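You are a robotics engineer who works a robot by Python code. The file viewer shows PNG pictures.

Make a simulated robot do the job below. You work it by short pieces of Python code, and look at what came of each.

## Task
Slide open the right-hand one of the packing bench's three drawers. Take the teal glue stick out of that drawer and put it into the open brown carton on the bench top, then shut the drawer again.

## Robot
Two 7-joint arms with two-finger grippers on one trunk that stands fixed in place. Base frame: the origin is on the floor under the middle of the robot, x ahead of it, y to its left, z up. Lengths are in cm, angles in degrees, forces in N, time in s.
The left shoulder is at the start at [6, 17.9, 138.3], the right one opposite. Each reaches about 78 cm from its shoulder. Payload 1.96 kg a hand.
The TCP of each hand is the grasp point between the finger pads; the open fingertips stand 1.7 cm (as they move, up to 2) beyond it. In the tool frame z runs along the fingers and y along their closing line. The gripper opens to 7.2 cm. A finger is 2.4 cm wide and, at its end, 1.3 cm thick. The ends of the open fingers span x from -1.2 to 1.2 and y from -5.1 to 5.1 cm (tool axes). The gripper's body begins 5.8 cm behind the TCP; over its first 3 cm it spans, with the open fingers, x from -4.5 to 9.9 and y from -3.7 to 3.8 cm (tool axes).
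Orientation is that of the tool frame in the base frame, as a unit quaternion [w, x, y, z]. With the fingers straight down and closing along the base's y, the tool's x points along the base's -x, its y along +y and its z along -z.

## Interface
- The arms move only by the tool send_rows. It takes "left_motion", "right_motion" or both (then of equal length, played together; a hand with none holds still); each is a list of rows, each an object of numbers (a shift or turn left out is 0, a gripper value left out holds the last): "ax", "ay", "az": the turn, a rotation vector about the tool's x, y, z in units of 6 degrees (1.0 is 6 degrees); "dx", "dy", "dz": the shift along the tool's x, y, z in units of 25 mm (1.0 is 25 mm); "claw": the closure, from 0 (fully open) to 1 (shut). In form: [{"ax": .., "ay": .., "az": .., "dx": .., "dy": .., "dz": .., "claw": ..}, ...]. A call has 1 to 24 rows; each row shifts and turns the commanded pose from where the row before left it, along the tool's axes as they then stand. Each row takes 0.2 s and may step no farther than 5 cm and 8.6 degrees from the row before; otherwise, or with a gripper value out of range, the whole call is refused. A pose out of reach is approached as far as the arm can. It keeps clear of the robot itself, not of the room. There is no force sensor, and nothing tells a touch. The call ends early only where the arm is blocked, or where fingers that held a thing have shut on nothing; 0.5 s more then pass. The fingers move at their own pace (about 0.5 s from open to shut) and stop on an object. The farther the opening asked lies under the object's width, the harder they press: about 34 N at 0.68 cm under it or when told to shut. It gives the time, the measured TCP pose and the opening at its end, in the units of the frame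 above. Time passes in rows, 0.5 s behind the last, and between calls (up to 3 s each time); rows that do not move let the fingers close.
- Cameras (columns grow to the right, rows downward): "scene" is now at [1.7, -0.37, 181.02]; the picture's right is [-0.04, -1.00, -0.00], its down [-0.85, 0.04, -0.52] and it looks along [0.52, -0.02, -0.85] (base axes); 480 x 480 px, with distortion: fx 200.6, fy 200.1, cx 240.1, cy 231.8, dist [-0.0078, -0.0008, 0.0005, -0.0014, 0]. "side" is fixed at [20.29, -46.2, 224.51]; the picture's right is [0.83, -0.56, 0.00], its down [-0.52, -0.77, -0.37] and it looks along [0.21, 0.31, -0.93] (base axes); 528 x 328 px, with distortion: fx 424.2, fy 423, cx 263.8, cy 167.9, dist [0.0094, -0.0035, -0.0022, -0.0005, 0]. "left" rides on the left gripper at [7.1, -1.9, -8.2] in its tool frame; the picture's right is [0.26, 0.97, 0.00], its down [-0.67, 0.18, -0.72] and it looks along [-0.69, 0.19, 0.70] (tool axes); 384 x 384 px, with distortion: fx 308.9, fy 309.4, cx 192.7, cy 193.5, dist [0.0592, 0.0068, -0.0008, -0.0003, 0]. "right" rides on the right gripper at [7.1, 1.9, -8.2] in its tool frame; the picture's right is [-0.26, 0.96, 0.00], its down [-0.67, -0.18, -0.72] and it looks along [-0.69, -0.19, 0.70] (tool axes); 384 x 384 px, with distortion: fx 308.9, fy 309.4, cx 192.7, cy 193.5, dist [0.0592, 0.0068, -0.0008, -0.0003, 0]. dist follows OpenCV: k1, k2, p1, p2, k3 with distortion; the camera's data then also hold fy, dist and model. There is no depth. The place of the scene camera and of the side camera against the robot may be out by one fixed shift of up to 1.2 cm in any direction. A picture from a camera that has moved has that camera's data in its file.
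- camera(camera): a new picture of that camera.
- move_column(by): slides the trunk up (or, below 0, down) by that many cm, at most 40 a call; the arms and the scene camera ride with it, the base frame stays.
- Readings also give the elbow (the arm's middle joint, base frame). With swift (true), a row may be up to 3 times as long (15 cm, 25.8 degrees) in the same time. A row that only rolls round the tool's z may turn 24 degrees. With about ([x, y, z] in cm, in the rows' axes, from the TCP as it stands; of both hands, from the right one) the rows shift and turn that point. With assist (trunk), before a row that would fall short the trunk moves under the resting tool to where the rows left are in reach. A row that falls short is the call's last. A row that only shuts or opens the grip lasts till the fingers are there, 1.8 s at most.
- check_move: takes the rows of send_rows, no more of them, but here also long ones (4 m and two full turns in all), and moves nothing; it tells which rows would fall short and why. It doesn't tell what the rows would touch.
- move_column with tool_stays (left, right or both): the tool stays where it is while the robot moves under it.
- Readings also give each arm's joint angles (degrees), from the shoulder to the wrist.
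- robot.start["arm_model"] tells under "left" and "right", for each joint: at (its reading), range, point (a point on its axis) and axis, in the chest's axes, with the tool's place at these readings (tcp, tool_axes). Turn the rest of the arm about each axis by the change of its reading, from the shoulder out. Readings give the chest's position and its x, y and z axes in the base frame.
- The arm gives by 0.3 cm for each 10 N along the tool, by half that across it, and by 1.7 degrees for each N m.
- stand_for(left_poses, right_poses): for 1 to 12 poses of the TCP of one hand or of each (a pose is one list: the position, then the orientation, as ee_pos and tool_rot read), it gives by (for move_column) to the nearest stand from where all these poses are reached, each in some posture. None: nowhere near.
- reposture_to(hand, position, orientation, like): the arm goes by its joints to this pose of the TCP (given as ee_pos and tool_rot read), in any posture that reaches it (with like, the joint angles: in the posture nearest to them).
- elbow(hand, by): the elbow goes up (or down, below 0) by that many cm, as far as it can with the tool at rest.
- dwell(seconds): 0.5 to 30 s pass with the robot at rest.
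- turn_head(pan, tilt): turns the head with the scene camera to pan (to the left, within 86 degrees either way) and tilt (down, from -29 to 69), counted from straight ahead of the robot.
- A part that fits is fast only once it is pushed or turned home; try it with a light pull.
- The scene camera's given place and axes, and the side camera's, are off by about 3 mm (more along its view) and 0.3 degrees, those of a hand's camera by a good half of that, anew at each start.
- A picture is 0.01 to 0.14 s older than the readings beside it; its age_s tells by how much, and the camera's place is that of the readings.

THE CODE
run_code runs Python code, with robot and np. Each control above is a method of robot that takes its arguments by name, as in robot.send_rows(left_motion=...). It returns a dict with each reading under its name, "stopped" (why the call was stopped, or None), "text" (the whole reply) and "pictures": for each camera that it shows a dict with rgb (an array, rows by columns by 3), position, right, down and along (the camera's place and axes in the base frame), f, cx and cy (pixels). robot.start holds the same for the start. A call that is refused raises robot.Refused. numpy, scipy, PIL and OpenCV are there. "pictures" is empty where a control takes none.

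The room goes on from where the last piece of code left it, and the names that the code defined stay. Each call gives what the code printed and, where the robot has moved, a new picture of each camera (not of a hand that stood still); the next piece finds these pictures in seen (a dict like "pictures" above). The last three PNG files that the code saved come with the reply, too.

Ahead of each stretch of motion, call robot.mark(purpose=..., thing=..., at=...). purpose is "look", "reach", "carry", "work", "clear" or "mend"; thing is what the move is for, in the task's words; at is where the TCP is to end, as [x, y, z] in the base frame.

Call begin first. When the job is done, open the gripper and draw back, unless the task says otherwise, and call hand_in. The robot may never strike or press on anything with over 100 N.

Request:
begin()

```text
The code runs in /workdir/runs/start0.
clock: 0.0
left_ee_pos: [39.09, 9.9, 129.75]
left_tool_rot: [-0.001, 0.0, 1.0, 0.0]
left_width: 7.22
left_joint angles: [-12.0, 7.1, 1.6, 120.0, -0.2, 52.9, 13.8]
left_elbow: [12.63, 16.3, 164.51]
right_ee_pos: [38.03, -19.82, 130.71]
right_tool_rot: [-0.001, 0.0, 1.0, 0.0]
right_width: 7.21
right_joint angles: [13.3, 2.3, 10.0, 123.6, -0.5, 54.1, -3.0]
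right_elbow: [10.4, -18.16, 165.26]
trunk travel left (down, up): [-92.8, 6.2]
chest position: [0.13, -0.05, 138.22]
chest axes: [[1.0, -0.0002, -0.0013], [0.0002, 1.0, 0.0002], [0.0013, -0.0002, 1.0]]
head pan, tilt: [-2.5, 58.4]
at 0 s; pictures: scene, right, left, side
```

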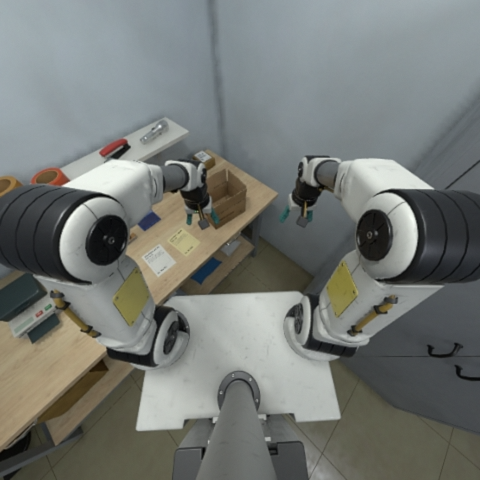

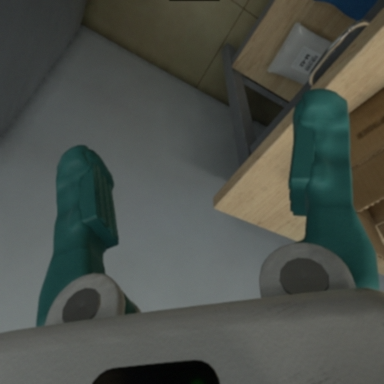

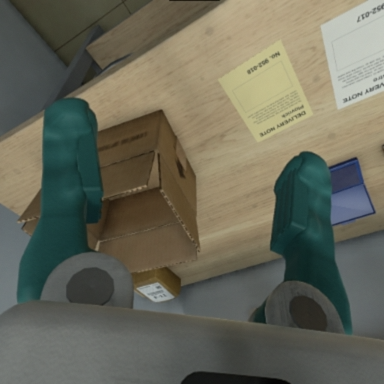

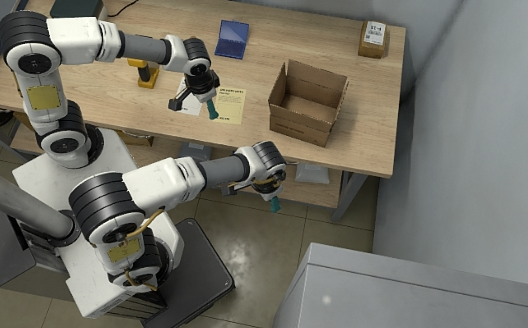

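```python
from PIL import Image
import cv2
S=robot.start
print(S.keys())
print(S['text'])
P=S['pictures']
for k,p in P.items():
    print(k,{a:b for a,b in p.items() if a!='rgb'})
def save(p,name,sc=2,box=None):
    im=Image.fromarray(np.asarray(p['rgb']).astype(np.uint8))
    if box: im=im.crop(box)
    im=im.resize((int(im.width*sc),int(im.height*sc)),Image.LANCZOS)
    im.save(name)
save(P['scene'],'scene.png',4,(0,100,300,400))
save(P['side'],'side.png',3)
print(S['arm_model'])
```

```text
dict_keys(['stopped', 'text', 'clock', 'left_ee_pos', 'left_tool_rot', 'left_width', 'left_joint angles', 'left_elbow', 'right_ee_pos', 'right_tool_rot', 'right_width', 'right_joint angles', 'right_elbow', 'trunk travel left (down, up)', 'chest position', 'chest axes', 'head pan, tilt', 'pictures', 'arm_model'])
clock: 0.0
left_ee_pos: [39.09, 9.9, 129.75]
left_tool_rot: [-0.001, 0.0, 1.0, 0.0]
left_width: 7.22
left_joint angles: [-12.0, 7.1, 1.6, 120.0, -0.2, 52.9, 13.8]
left_elbow: [12.63, 16.3, 164.51]
right_ee_pos: [38.03, -19.82, 130.71]
right_tool_rot: [-0.001, 0.0, 1.0, 0.0]
right_width: 7.21
right_joint angles: [13.3, 2.3, 10.0, 123.6, -0.5, 54.1, -3.0]
right_elbow: [10.4, -18.16, 165.26]
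trunk travel left (down, up): [-92.8, 6.2]
chest position: [0.13, -0.05, 138.22]
chest axes: [[1.0, -0.0002, -0.0013], [0.0002, 1.0, 0.0002], [0.0013, -0.0002, 1.0]]
head pan, tilt: [-2.5, 58.4]
scene {'position': array([  1.7 ,  -0.37, 181.02]), 'right': array([-4.40e-02, -9.99e-01, -2.00e-04]), 'down': array([-0.8512,  0.0376, -0.5235]), 'along': array([ 0.523 , -0.0229, -0.852 ]), 'f': 200.6, 'cx': 240.1, 'cy': 231.8, 'fy': 200.1, 'dist': array([-0.0078, -0.0008,  0.0005, -0.0014,  0.    ]), 'model': 'radial', 'age_s': 0.041}
right {'position': array([ 30.92, -17.87, 138.89]), 'right': array([2.633e-01, 9.647e-01, 9.000e-04]), 'down': array([ 0.674 , -0.1847,  0.7152]), 'along': array([ 0.6902, -0.1878, -0.6989]), 'f': 308.9, 'cx': 192.7, 'cy': 193.5, 'fy': 309.4, 'dist': array([ 0.0592,  0.0068, -0.0008, -0.0003,  0.    ]), 'model': 'radial', 'age_s': 0.034}
left {'position': array([ 31.87,   8.02, 137.83]), 'right': array([-0.2628,  0.9649,  0.0011]), 'down': array([0.6745, 0.183 , 0.7153]), 'along': array([ 0.6899,  0.1887, -0.6989]), 'f': 308.9, 'cx': 192.7, 'cy': 193.5, 'fy': 309.4, 'dist': array([ 0.0592,  0.0068, -0.0008, -0.0003,  0.    ]), 'model': 'radial', 'age_s': 0.017}
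side {'position': array([ 20.29, -46.2 , 224.51]), 'right': array([ 0.8305, -0.5571,  0.    ]), 'down': array([-0.5167, -0.7703, -0.3737]), 'along': array([ 0.2082,  0.3104, -0.9275]), 'f': 424.2, 'cx': 263.8, 'cy': 167.9, 'fy': 423.0, 'dist': array([ 0.0094, -0.0035, -0.0022, -0.0005,  0.    ]), 'model': 'radial', 'age_s': 0.087}
{'left': {'at': [-12.05, 7.06, 1.6, 120.01, -0.25, 52.93, 13.77], 'range': [[-129.0, 129.0], [-18.0, 155.0], [-147.0, 147.0], [2.0, 147.0], [-164.0, 164.0], [-115.0, 55.0], [-172.0, 172.0]], 'point': [[5.84, 17.89, -9.96], [5.82, 17.89, 0.04], [6.79, 17.68, 8.08], [12.37, 16.39, 26.42], [22.16, 14.01, 23.15], [38.68, 9.95, 10.34], [38.69, 9.95, 3.34]], 'axis': [[-0.0013, 0.0002, 1.0], [0.2087, 0.978, 0.0], [-0.1189, 0.0254, -0.9926], [0.2358, 0.9718, -0.0034], [-0.7757, 0.1903, 0.6017], [0.2383, 0.9712, 0.0001], [-0.0014, 0.0002, 1.0]], 'slides': [False, False, False, False, False, False, False], 'tcp': [38.7, 9.95, -8.46], 'tool_axes': [[-1.0, 0.0003, -0.0014], [0.0003, 1.0, -0.0002], [0.0014, -0.0002, -1.0]]}, 'right': {'at': [13.28, 2.3, 10.01, 123.58, -0.5, 54.14, -2.96], 'range': [[-129.0, 129.0], [-18.0, 155.0], [-147.0, 147.0], [2.0, 147.0], [-164.0, 164.0], [-115.0, 55.0], [-172.0, 172.0]], 'point': [[5.84, -17.82, -9.95], [5.82, -17.82, 0.05], [6.13, -17.89, 8.14], [10.29, -18.26, 26.89], [20.43, -18.82, 23.84], [37.67, -19.72, 11.39], [37.68, -19.72, 4.39]], 'axis': [[0.0013, -0.0002, -1.0], [0.2296, 0.9733, 0.0001], [0.0378, -0.009, 0.9992], [0.057, 0.9983, 0.0068], [0.8102, -0.0423, -0.5846], [0.0519, 0.9987, -0.0003], [0.0014, -0.0004, -1.0]], 'slides': [False, False, False, False, False, False, False], 'tcp': [37.7, -19.73, -7.41], 'tool_axes': [[-1.0, 0.0002, -0.0014], [0.0002, 1.0, -0.0004], [0.0014, -0.0004, -1.0]]}}
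at 0 s; pictures: scene.png, side.png
```

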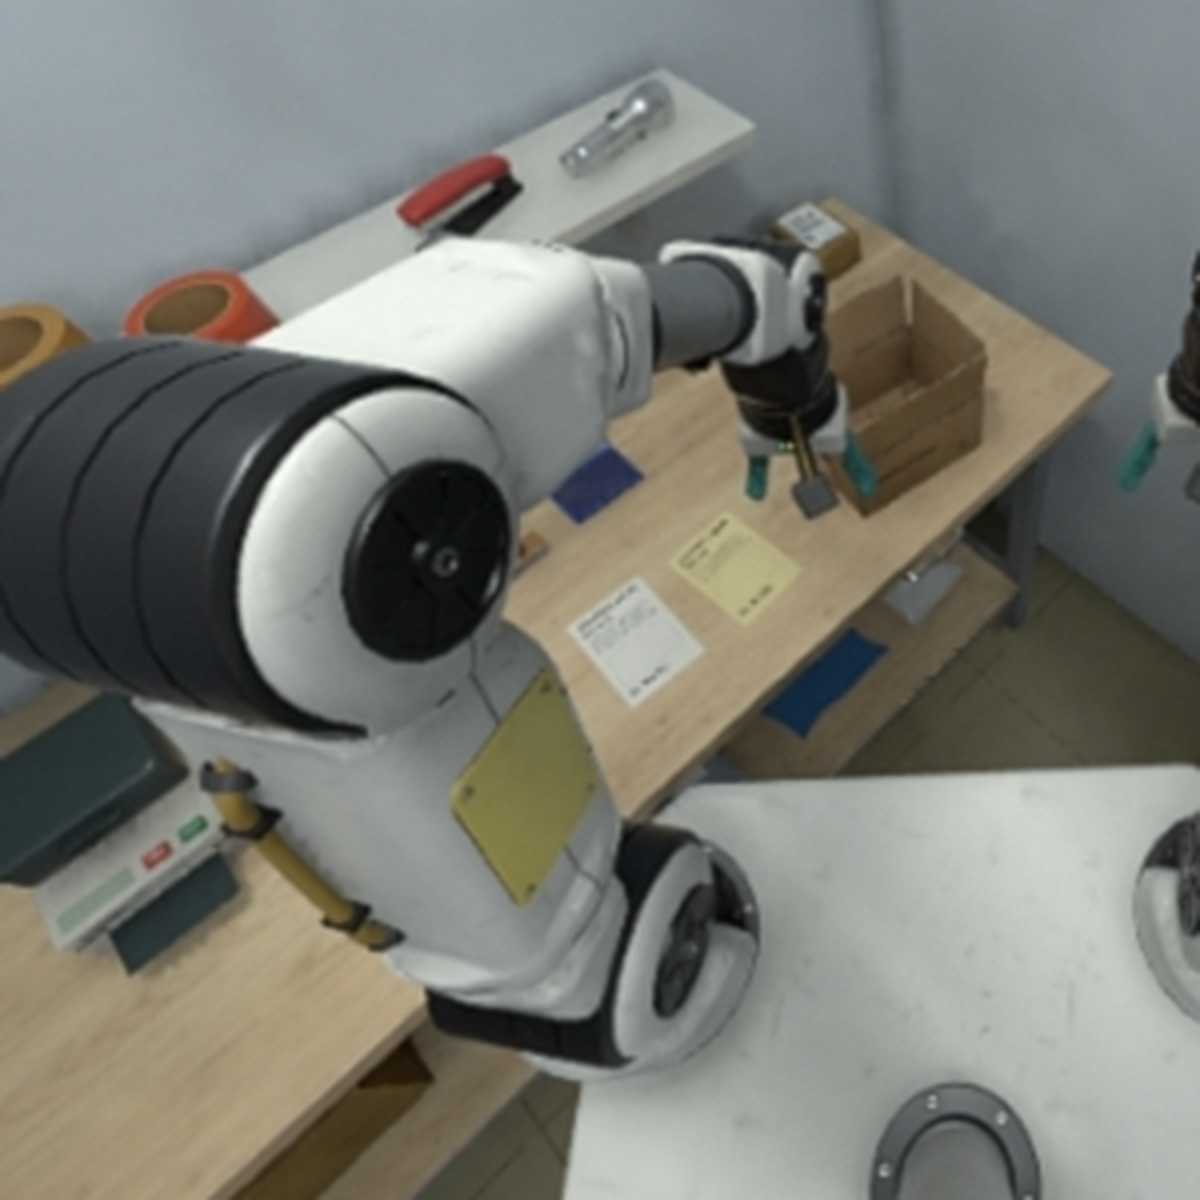

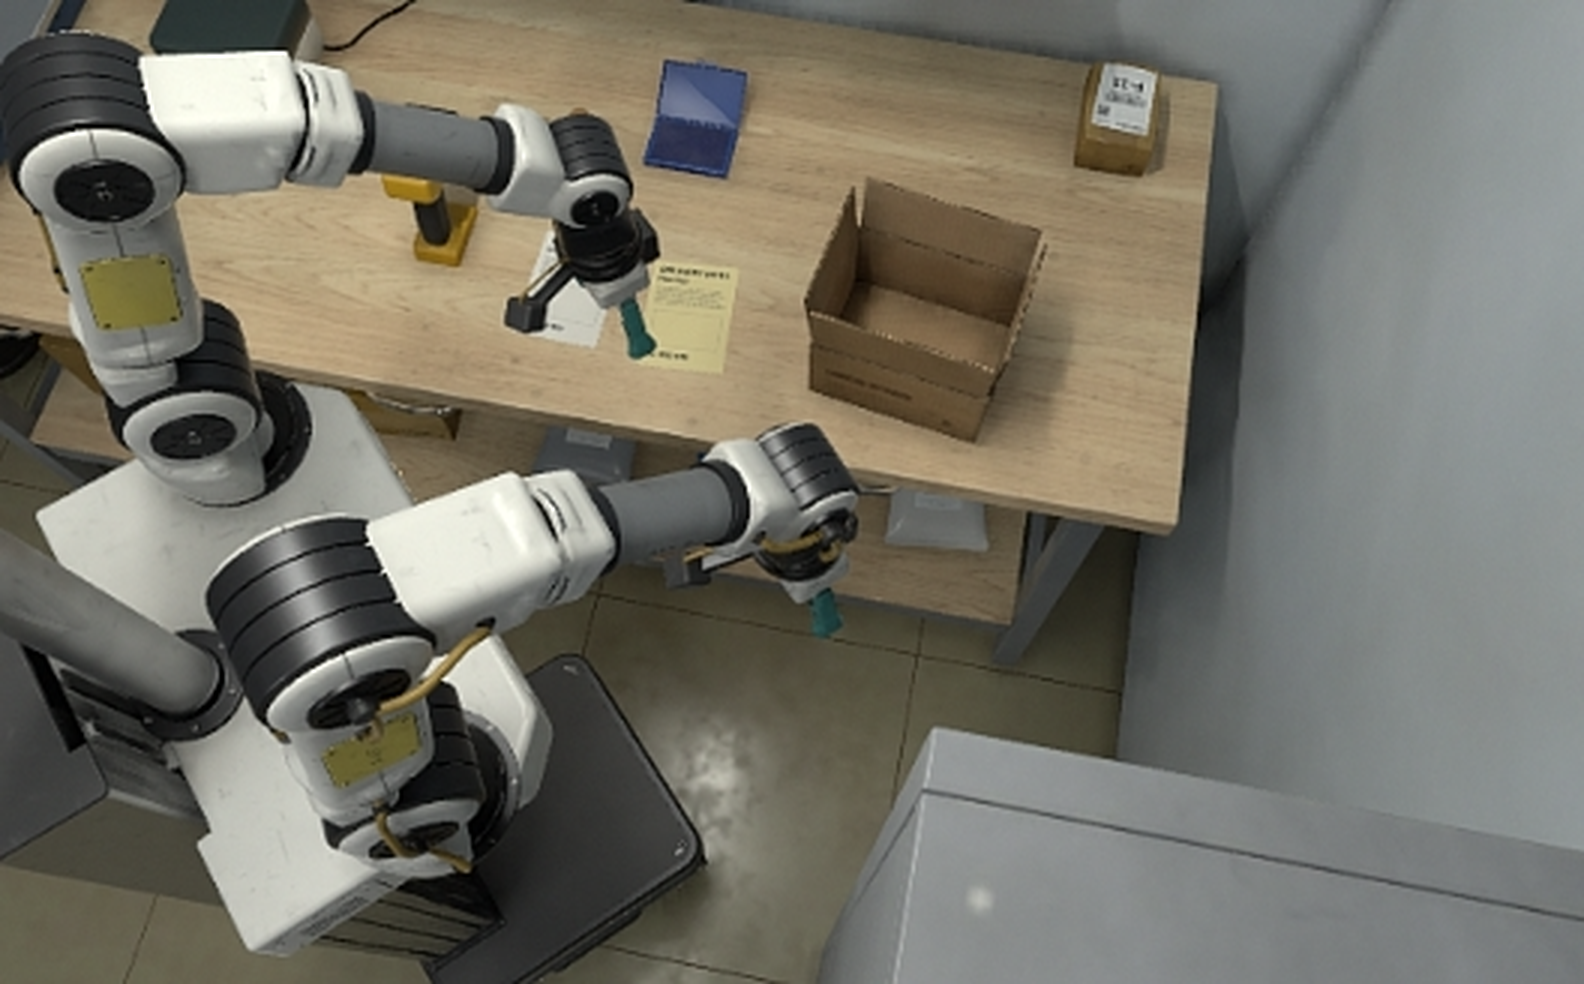

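```python
from scipy.spatial.transform import Rotation as Rot
def KD(p):
    K=np.array([[p['f'],0,p['cx']],[0,p.get('fy',p['f']),p['cy']],[0,0,1.]])
    return K,np.array(p.get('dist',np.zeros(5)),float)
def Rc(p): return np.array([p['right'],p['down'],p['along']],float)
def ray(p,uv):
    K,D=KD(p)
    x=cv2.undistortPoints(np.array([[uv]],float),K,D)[0,0]
    d=Rc(p).T@np.array([x[0],x[1],1]); return np.array(p['position'],float),d/np.linalg.norm(d)
def proj(p,X):
    K,D=KD(p); X=np.atleast_2d(np.array(X,float))
    Y=(X-np.array(p['position']))@Rc(p).T
    return cv2.projectPoints(Y,np.zeros(3),np.zeros(3),K,D)[0][:,0]
def tri(*obs):
    A=np.zeros((3,3));b=np.zeros(3);rs=[]
    for p,uv in obs:
        o,d=ray(p,uv);M=np.eye(3)-np.outer(d,d);A+=M;b+=M@o;rs.append((o,M))
    X=np.linalg.solve(A,b)
    return X.round(2),[round(float(np.linalg.norm(M@(X-o))),2) for o,M in rs]
def onz(p,uv,z):
    o,d=ray(p,uv);return (o+d*(z-o[2])/d[2]).round(2)
sc=lambda u,v:((u+.5)/4-.5,(v+.5)/4-.5+100)
sd=lambda u,v:((u+.5)/3-.5,(v+.5)/3-.5)
print('corner',tri((P['scene'],sc(1112,374)),(P['side'],sd(1177,526)),(P['right'],(214,208))))
print('back corner',tri((P['scene'],sc(830,198)),(P['side'],sd(1217,84))))
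print('carton FL bottom',tri((P['scene'],sc(866,515)),(P['side'],sd(810,388)),(P['left'],(162,110))))
print('carton FR bottom',tri((P['scene'],sc(980,443)),(P['side'],sd(975,440))))
print('carton FR top',tri((P['scene'],sc(985,358)),(P['side'],sd(996,373))))
print('yellow',tri((P['scene'],sc(743,626)),(P['side'],sd(640,365)),(P['left'],(281,40))))
print('yellow',tri((P['scene'],sc(801,570)),(P['side'],sd(724,372)),(P['left'],(219,79))))
save(P['right'],'r.png',3)
save(P['left'],'l.png',3)
save(P['scene'],'scene.png',10,(180,170,300,290))
```

```text
corner (array([ 85.61, -27.38,  89.05]), [0.56, 0.11, 0.52])
back corner (array([131.76,  18.26,  87.53]), [0.15, 0.15])
carton FL bottom (array([60.7 , 10.23, 89.56]), [0.22, 0.04, 0.23])
carton FR bottom (array([73.04, -6.  , 88.63]), [0.18, 0.18])
carton FR top (array([ 72.58,  -6.32, 106.54]), [0.11, 0.11])
yellow (array([46.1 , 25.91, 86.53]), [0.15, 0.2, 0.28])
yellow (array([53.9 , 18.76, 87.22]), [0.11, 0.05, 0.11])
at 0 s; pictures: r.png, l.png, scene.png
```

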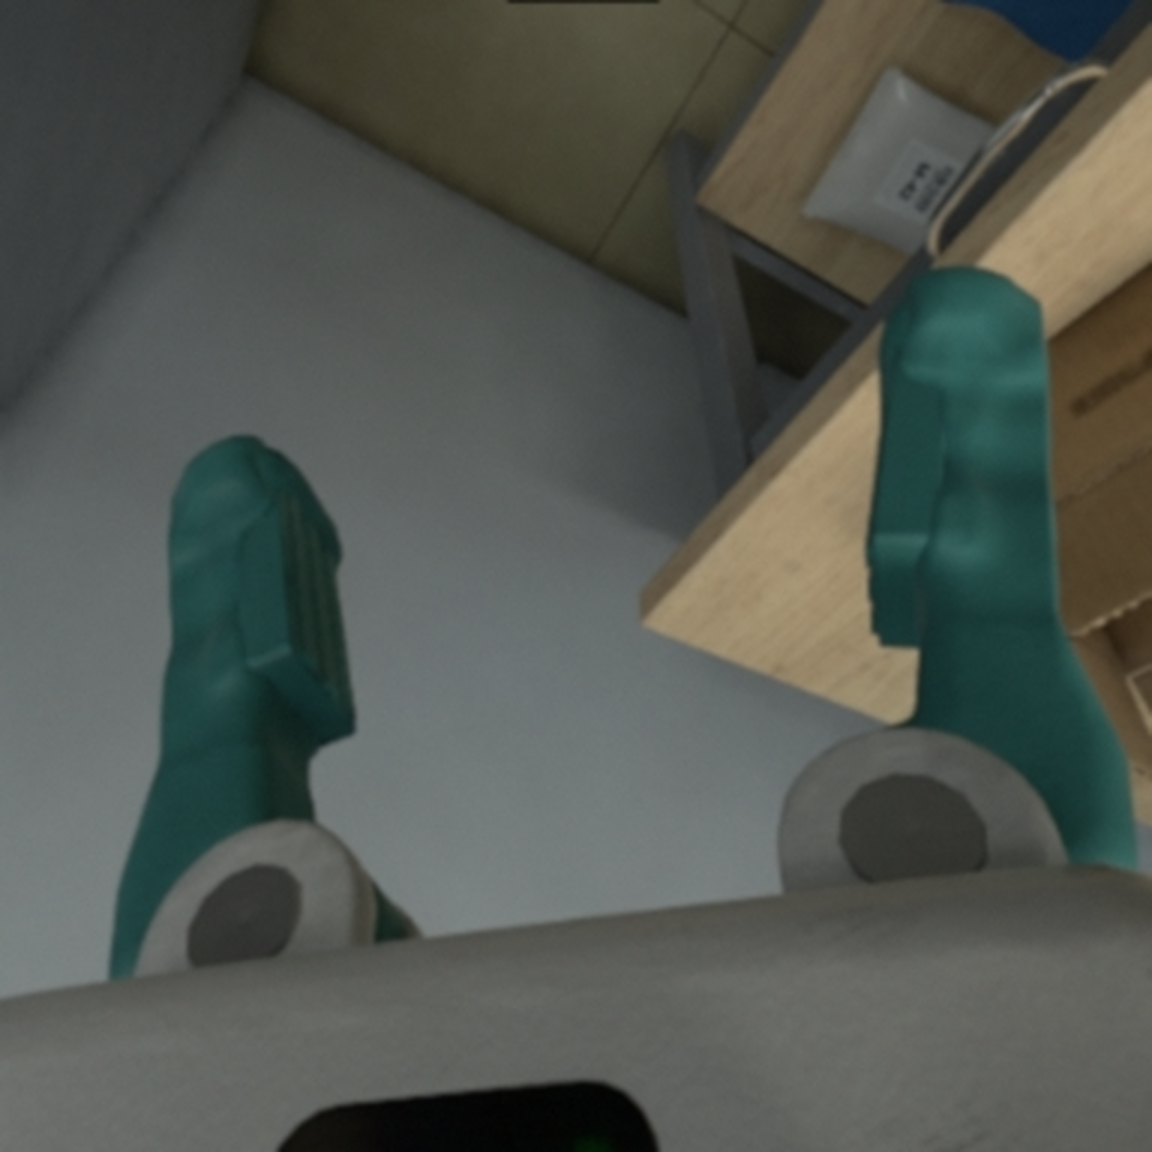

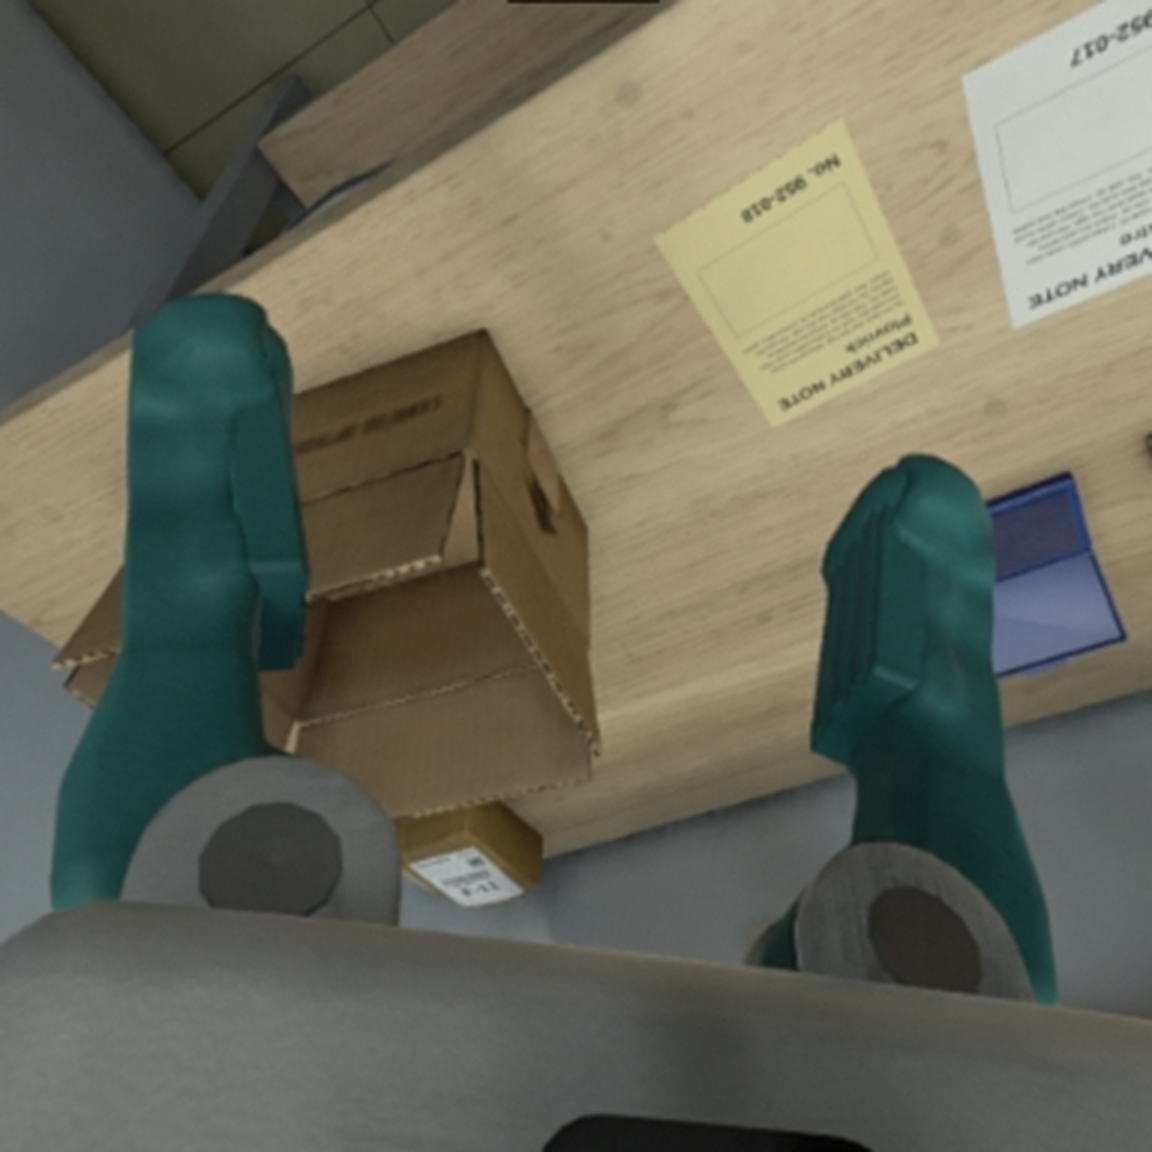

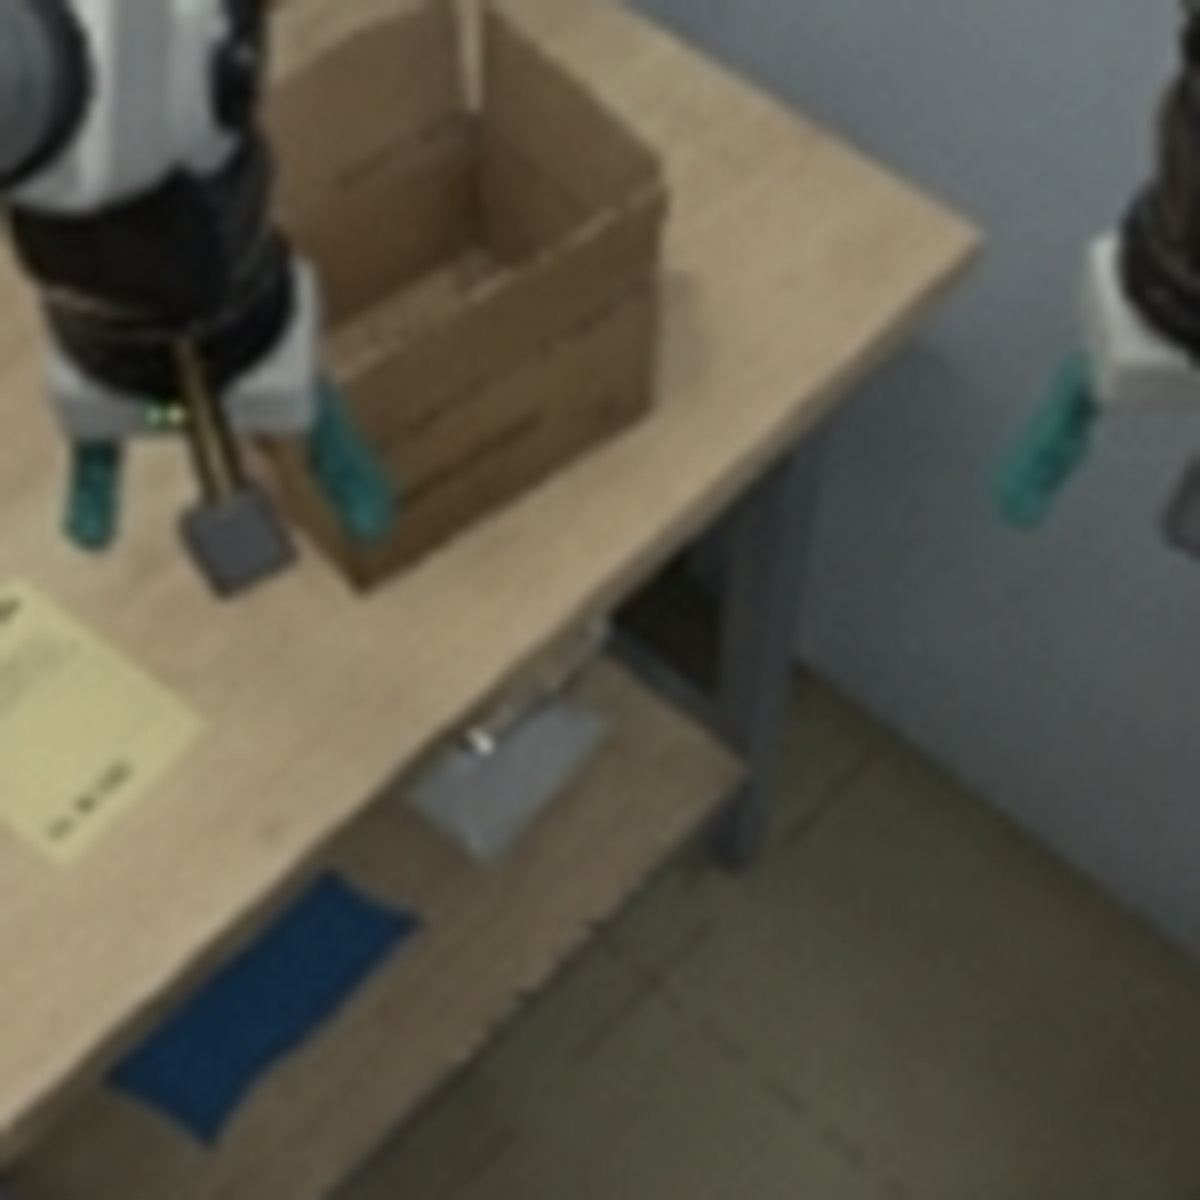

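```python
h3=lambda u,v:((u+.5)/3-.5,(v+.5)/3-.5)
s10=lambda u,v:((u+.5)/10-.5+180,(v+.5)/10-.5+170)
for z in (87,88,89):
    a=onz(P['side'],sd(1177,526),z);b=onz(P['side'],sd(260,361),z);c=onz(P['side'],sd(1217,84),z)
    print(z,a,b,c,np.degrees(np.arctan2(*(b-a)[[1,0]])),np.degrees(np.arctan2(*(c-a)[[1,0]])))
    a=onz(P['scene'],sc(1112,374),z);b=onz(P['scene'],sc(205,1198),z);c=onz(P['scene'],sc(830,198),z)
    print(z,a,b,c,np.degrees(np.arctan2(*(b-a)[[1,0]])),np.degrees(np.arctan2(*(c-a)[[1,0]])))
    a=onz(P['right'],h3(643,624),z);b=onz(P['right'],h3(1150,80),z);c=onz(P['right'],h3(890,722),z)
    print(z,a,b,c,np.degrees(np.arctan2(*(b-a)[[1,0]])),np.degrees(np.arctan2(*(c-a)[[1,0]])))
    a=onz(P['left'],h3(0,425),z);b=onz(P['left'],h3(678,0),z)
    print(z,a,b,np.degrees(np.arctan2(*(b-a)[[1,0]])))
print('handle mid',tri((P['scene'],s10(545,695)),(P['right'],h3(998,140))))
print('handle L',tri((P['scene'],s10(480,745)),(P['right'],h3(1075,75))))
print('handle R',tri((P['scene'],s10(598,632)),(P['right'],h3(935,228)),(P['side'],sd(885,490))))
save(P['side'],'side.png',8,(100,100,260,180))
save(P['side'],'side2.png',8,(240,120,400,230))
save(P['right'],'r.png',8,(264,0,384,120))
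```

```text
87 [ 86.6 -27.2  87. ] [ 7.84 51.56 87.  ] [132.31  18.65  87.  ] 135.0 45.08760815727925
87 [ 86.8 -27.6  87. ] [-9.51 69.35 87.  ] [132.31  18.24  87.  ] 134.81025993561948 45.20697892711351
87 [ 88.51 -27.98  87.  ] [55.    5.41 87.  ] [108.1   -8.59  87.  ] 135.1027725884568 44.7060273127688
87 [ 77.87 -18.69  87.  ] [43.07 15.96 87.  ] 135.12374879140646
88 [ 86.12 -27.34  88.  ] [ 7.94 50.85 88.  ] [131.49  18.18  88.  ] 134.99633588415713 45.09455780750699
88 [ 85.9  -27.31  88.  ] [-9.39 68.61 88.  ] [130.92  18.04  88.  ] 134.81122216162098 45.209223450241545
88 [ 87.4  -27.78  88.  ] [54.54  4.96 88.  ] [106.62  -8.77  88.  ] 135.10480923586294 44.68527353696719
88 [ 76.96 -18.17  88.  ] [42.85 15.81 88.  ] 135.10939113359353
89 [ 85.64 -27.48  89.  ] [ 8.03 50.14 89.  ] [130.68  17.71  89.  ] 134.99630897510573 45.09524946259277
89 [ 84.99 -27.02  89.  ] [-9.27 67.87 89.  ] [129.53  17.84  89.  ] 134.80916622989199 45.205084688391175
89 [ 86.29 -27.59  89.  ] [54.07  4.51 89.  ] [105.13  -8.95  89.  ] 135.10689498700776 44.694262349554066
89 [ 76.06 -17.64  89.  ] [42.63 15.65 89.  ] 135.1202247805641
handle mid (array([59.2 ,  0.65, 79.72]), [0.09, 0.09])
handle L (array([56.56,  4.55, 79.44]), [0.4, 0.4])
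handle R (array([63.38, -2.69, 79.93]), [0.24, 0.38, 0.17])
at 0 s; pictures: side.png, side2.png, r.png
```

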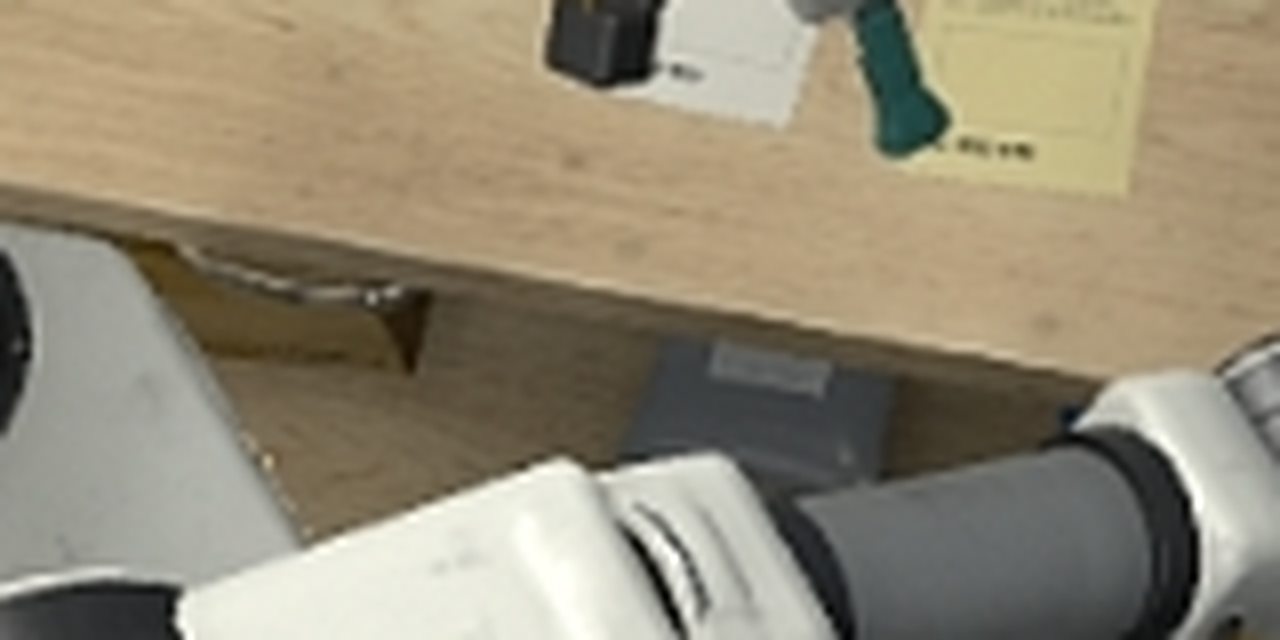

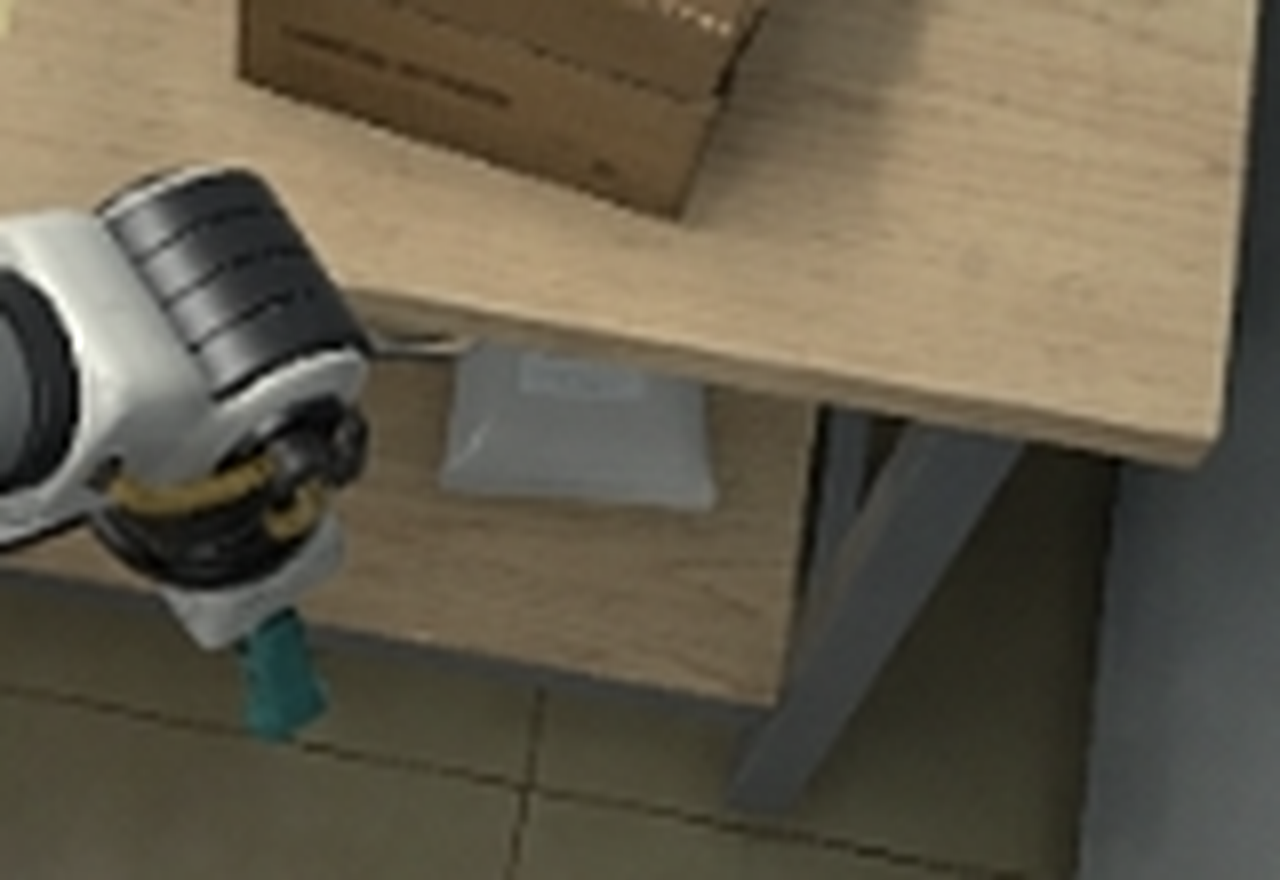

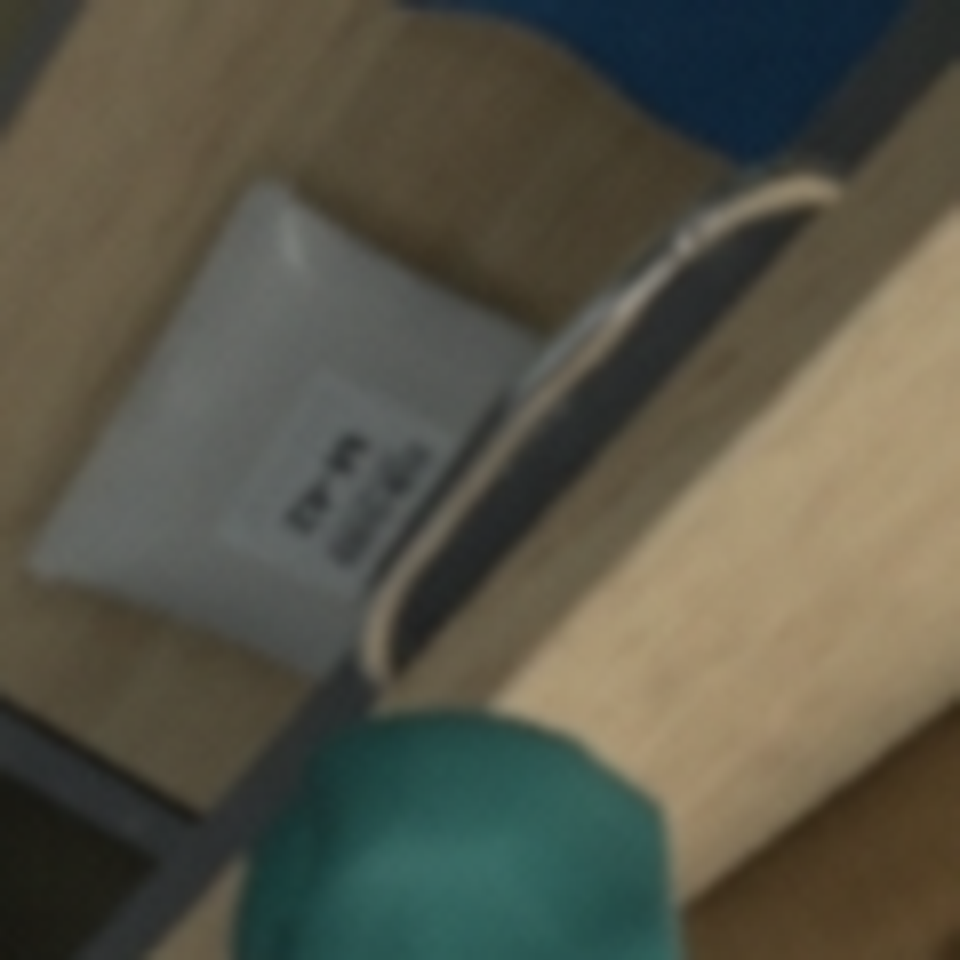

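```python
U=np.array([1,1,0])/2**.5; V=np.array([-1,1,0])/2**.5; Z=np.array([0,0,1.])
def B(u,v,z): return U*u+V*v+Z*z
def uvz(X): X=np.array(X); return np.array([X@U,X@V,X[...,2]]).T.round(2)
print('mid handle',uvz(onz(P['side'],(137,136.5),79.5)))
for uv in [(345,365),(400,408),(479,432),(260,236),(312,276)]:
    X=onz(P['scene'],uv,0);print('floor',uv,X,uvz(X))
X=onz(P['right'],(83,25),0);print(X,uvz(X))
for z in (150,170,180,190): 
    X=onz(P['side'],sd(933,728),z);print('cab',X,uvz(X),proj(P['scene'],X))
print('carton BL top(back flap)',tri((P['side'],sd(866,178)),(P['left'],h3(590,778))))
print('carton BL top(left flap)',tri((P['side'],sd(854,187)),(P['left'],h3(598,755))))
print('carton FL top(left flap)',tri((P['side'],sd(806,300)),(P['left'],h3(482,566))))
print('carton FL top(front flap)',tri((P['side'],sd(810,311)),(P['left'],h3(440,560))))
print('carton FR top(front flap)',tri((P['side'],sd(996,373)),(P['left'],h3(53,666))))
print('carton BR top(back flap)',tri((P['side'],sd(1042,231)),(P['scene'],sc(901,277))))
AM=S['arm_model']
def fk(hand,q,chest=None,full=False):
    m=AM[hand]; R=np.eye(3); t=np.zeros(3); pts=[];axs=[]
    for i in range(7):
        a=np.array(m['axis'][i]);a=a/np.linalg.norm(a);p=np.array(m['point'][i])
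        pts.append(R@p+t);axs.append(R@a)
        Ri=Rot.from_rotvec(a*np.radians(q[i]-m['at'][i])).as_matrix()
        t=R@(p-Ri@p)+t; R=R@Ri
    X=R@np.array(m['tcp'])+t; T=R@np.array(m['tool_axes']).T
    c=np.array(chest if chest is not None else last['chest position'])
    if full: return X+c,T,np.array(pts)+c,np.array(axs)
    return X+c,T
last=S
print(fk('right',S['right_joint angles']))
def q2R(q): return Rot.from_quat([q[1],q[2],q[3],q[0]]).as_matrix()
def R2q(R): x=Rot.from_matrix(R).as_quat(); return [float(x[3]),float(x[0]),float(x[1]),float(x[2])]
def Rzx(z,x):
    z=np.array(z,float);z/=np.linalg.norm(z);x=np.array(x,float);x=x-z*(x@z);x/=np.linalg.norm(x)
    return np.array([x,np.cross(z,x),z]).T
def Rh(p,side=-1): 
    p=np.radians(p);return Rzx(U*np.cos(p)-Z*np.sin(p),side*V)
for side in (-1,1):
    r=robot.stand_for(right_poses=[list(map(float,B(u,-41.6,79.5)))+R2q(Rh(15,side)) for u in (42.5,30,20,10,4)])
    print(r['text'])
```

```text
mid handle [42.31 13.94 79.5 ]
floor (345, 365) [ -8.9  -79.35   0.  ] [-62.4  -49.82   0.  ]
floor (400, 408) [ -35.69 -110.03    0.  ] [-103.04  -52.57    0.  ]
floor (479, 432) [ -51.14 -158.13    0.  ] [-147.98  -75.65    0.  ]
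floor (260, 236) [106.74 -25.81   0.  ] [ 57.23 -93.73   0.  ]
floor (312, 276) [ 61.33 -70.26   0.  ] [ -6.31 -93.05   0.  ]
[ 62.02 -72.42   0.  ] [ -7.35 -95.06   0.  ]
cab [ 35.97 -37.71 150.  ] [ -1.23 -52.1  150.  ] [[397.38486456 168.96723846]]
cab [ 31.76 -39.99 170.  ] [ -5.82 -50.73 170.  ] [[524.42406484  73.68972199]]
cab [ 29.66 -41.13 180.  ] [ -8.11 -50.06 180.  ] [[660.7569227  -32.31425767]]
cab [ 27.55 -42.27 190.  ] [-10.41 -49.37 190.  ] [[-1754.79532163  1608.85395399]]
carton BL top(back flap) (array([ 74.09,  19.9 , 109.74]), [0.34, 0.34])
carton BL top(left flap) (array([ 72.57,  19.94, 109.24]), [0.33, 0.33])
carton FL top(left flap) (array([ 60.55,  11.28, 108.71]), [0.26, 0.26])
carton FL top(front flap) (array([ 59.81,   9.44, 109.62]), [0.2, 0.2])
carton FR top(front flap) (array([ 71.63,  -6.96, 109.39]), [0.29, 0.29])
carton BR top(back flap) (array([ 86.52,   4.15, 107.83]), [0.21, 0.21])
(array([ 37.8301429 , -19.79666225, 130.80040592]), array([[-9.99999474e-01,  2.28950668e-05,  1.74697967e-03],
       [ 2.27150160e-05,  1.00000001e+00, -4.23387114e-04],
       [-1.74690934e-03, -4.23627356e-04, -9.99999444e-01]]))
by: -30.0
by: -30.0
at 0 s; pictures: scene, side
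```

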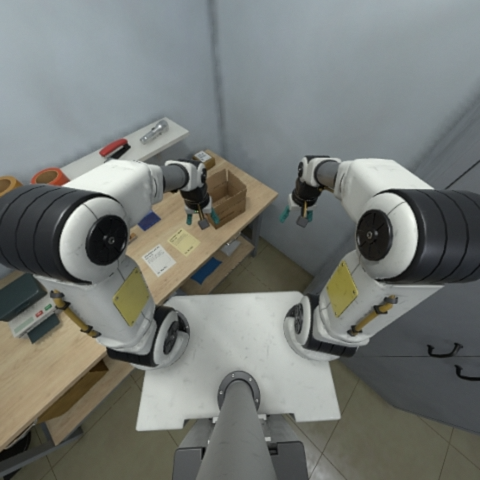

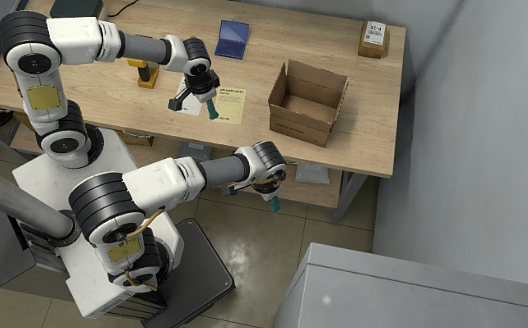

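```python
from scipy.optimize import least_squares
from scipy.spatial.transform import Slerp
np.set_printoptions(suppress=True,precision=2,linewidth=160)
def ik(hand,X,R,q0,chest,w=0.002):
    rg=np.array(AM[hand]['range'],float);lo=rg[:,0]+2;hi=rg[:,1]-1
    q0=np.clip(np.array(q0,float),lo+1e-3,hi-1e-3)
    def f(q):
        x,T=fk(hand,q,chest)
        return np.r_[x-X,Rot.from_matrix(T@R.T).as_rotvec()*30,w*(q-q0)]
    r=least_squares(f,q0,bounds=(lo,hi),max_nfev=60)
    return r.x,np.linalg.norm(r.fun[:6])
def interp(X0,R0,X1,R1,n):
    s=Slerp([0,1],Rot.from_matrix([R0,R1]))
    return [(X0+(X1-X0)*t,s(t).as_matrix()) for t in np.linspace(0,1,n+1)[1:]]
for dz in (-30,):
  ch=np.array(S['chest position'])+Z*dz
  for pitch in (10,20):
   for side in (-1,1):
    q=S['right_joint angles'];X0=np.array(S['right_ee_pos'])+Z*dz;R0=q2R(S['right_tool_rot'])
    R1=Rh(pitch,side);H=B(42.5,-41.6,79.5);X1=H-R1[:,2]*10
    path=interp(X0,R0,X1,R1,12)+interp(X1,R1,H,R1,4)+interp(H,R1,H-U*32,R1,12)
    print(dz,pitch,side,'rot',np.degrees(Rot.from_matrix(R1@R0.T).magnitude()))
    for i,(X,R) in enumerate(path):
        q,e=ik('right',X,R,q,ch)
        if i%4==3:
            _,_,pts,_=fk('right',q,ch,True);print(i,q.round(0),round(e,2),'elbow',uvz(pts[3]),'wrist',uvz(pts[5]))
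```

```text
-30 10 -1 rot 145.97761466303575
3 [-39.  10. -33. 139. -37.   2.   7.] 0.01 elbow [ -1.33 -19.46 134.41] wrist [ 12.93 -33.6  110.15]
7 [-51.  51. -43. 136. -15. -62. -26.] 0.0 elbow [ 14.17 -16.96 123.44] wrist [ 11.53 -33.82  96.96]
11 [-41.  85. -42. 105. -13. -96. -51.] 0.0 elbow [ 18.46 -21.01 107.93] wrist [ 14.14 -41.61  84.5 ]
15 [-40.  89. -40.  84. -11. -78. -49.] 0.0 elbow [ 18.33 -21.3  106.17] wrist [ 23.98 -41.61  82.76]
19 [-40.  88. -41. 103. -12. -98. -52.] 0.0 elbow [ 18.32 -21.53 106.51] wrist [ 13.32 -41.61  82.76]
23 [ -26.   86.  -36.  115.  -26. -113.  -65.] 0.0 elbow [ 16.51 -27.7  107.39] wrist [  2.65 -41.61  82.76]
27 [   5.   80.  -29.  119.  -60. -113.  -90.] 0.0 elbow [  7.61 -38.76 109.96] wrist [ -8.02 -41.61  82.76]
-30 10 1 rot 89.93845646496129
3 [ 24.  17.  16. 125.  38.  35. -27.] 0.0 elbow [ -3.54 -26.76 133.13] wrist [ 11.23 -43.55 110.94]
7 [ 41.  46.  34. 122.  90.  28. -79.] 0.0 elbow [ -5.17 -37.94 125.15] wrist [ 11.03 -43.77  98.77]
11 [  38.   79.   34.  105.  111.   48. -103.] 0.0 elbow [ -3.32 -43.46 110.66] wrist [ 14.14 -41.59  84.51]
15 [ 24.  88.  39.  84. 114.  41. -99.] 0.0 elbow [  3.27 -41.35 106.49] wrist [ 23.99 -41.59  82.77]
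19 [  38.   81.   32.  104.  109.   50. -103.] 0.0 elbow [ -3.33 -43.55 109.44] wrist [ 13.32 -41.59  82.77]
23 [  54.   78.   27.  115.   95.   54. -103.] 0.0 elbow [-11.3  -43.77 110.93] wrist [  2.65 -41.59  82.77]
27 [ 75.  76.  23. 119.  71.  54. -96.] 0.0 elbow [-20.7  -40.9  111.59] wrist [ -8.01 -41.59  82.77]
-30 20 -1 rot 143.52629856424693
3 [ -0.   8.   6. 136. -33.  10.  -2.] 0.0 elbow [ -3.18 -21.52 134.56] wrist [ 13.67 -34.51 111.34]
7 [-34.  35. -28. 135. -24. -45. -39.] 0.0 elbow [  8.88 -21.96 128.64] wrist [ 12.86 -34.73 100.12]
11 [-28.  66. -29. 110. -36. -78. -63.] 0.0 elbow [ 15.79 -25.97 116.68] wrist [ 15.44 -41.61  89.35]
15 [-29.  76. -25.  87. -32. -64. -58.] 0.0 elbow [ 17.03 -25.72 111.98] wrist [ 24.83 -41.61  85.93]
19 [-26.  72. -28. 107. -34. -81. -65.] 0.0 elbow [ 16.24 -26.96 113.74] wrist [ 14.17 -41.61  85.93]
23 [-20.  75. -33. 120. -40. -98. -72.] 0.0 elbow [ 15.16 -29.69 112.65] wrist [  3.5  -41.61  85.93]
27 [  -9.   82.  -38.  125.  -51. -113.  -81.] 0.0 elbow [ 12.32 -34.41 109.6 ] wrist [ -7.17 -41.61  85.93]
-30 20 1 rot 81.6731248402632
3 [ 21.  16.  15. 124.  32.  36. -19.] 0.0 elbow [ -3.27 -26.12 133.33] wrist [ 12.33 -43.23 111.98]
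7 [ 42.  42.  38. 122.  79.  20. -62.] 0.0 elbow [ -5.13 -36.63 126.65] wrist [ 12.7  -43.45 101.6 ]
11 [  36.   69.   35.  110.  119.   39. -102.] 0.0 elbow [ -2.17 -42.33 115.46] wrist [ 15.44 -41.59  89.36]
15 [ 22.  81.  37.  87. 121.  32. -99.] 0.0 elbow [  4.2  -40.9  109.73] wrist [ 24.84 -41.59  85.94]
19 [  35.   74.   32.  107.  117.   41. -103.] 0.0 elbow [ -2.08 -42.9  112.89] wrist [ 14.17 -41.59  85.94]
23 [  47.   69.   23.  120.  104.   50. -102.] 0.0 elbow [ -8.04 -43.15 115.2 ] wrist [  3.5  -41.59  85.94]
27 [ 63.  66.  16. 125.  84.  54. -98.] 0.0 elbow [-15.39 -41.88 116.34] wrist [ -7.16 -41.59  85.94]
at 0 s; pictures: none, as the robot has not moved
```

```python
robot.mark(purpose="reach",thing="right-hand drawer",at=[59.5,0.7,79.5])
last=robot.move_column(by=-29)
print(last['text'])
P1={k:robot.camera(camera=k)['pictures'][k] for k in ('scene','side','left','right')}
save(P1['right'],'r.png',3);save(P1['left'],'l.png',3);save(P1['scene'],'scene.png',6,(140,90,340,290))
```

```text
clock: 4.0
left_ee_pos: [38.97, 9.93, 100.74]
left_tool_rot: [-0.001, 0.0, 1.0, 0.0]
left_width: 7.22
left_joint angles: [-11.8, 7.1, 1.9, 119.9, -0.3, 53.1, 13.8]
left_elbow: [12.66, 16.27, 135.45]
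right_ee_pos: [37.96, -19.79, 101.83]
right_tool_rot: [-0.001, 0.0, 1.0, 0.0]
right_width: 7.21
right_joint angles: [13.7, 2.3, 10.4, 123.4, -0.5, 54.3, -3.0]
right_elbow: [10.45, -18.26, 136.17]
trunk travel left (down, up): [-63.8, 35.2]
chest position: [0.11, 0.11, 109.28]
chest axes: [[1.0, 0.0, -0.0012], [0.0, 1.0, 0.0003], [0.0012, -0.0003, 1.0]]
head pan, tilt: [-2.5, 58.4]
at 4 s; pictures: scene, right, left, side, r.png, l.png, scene.png
```

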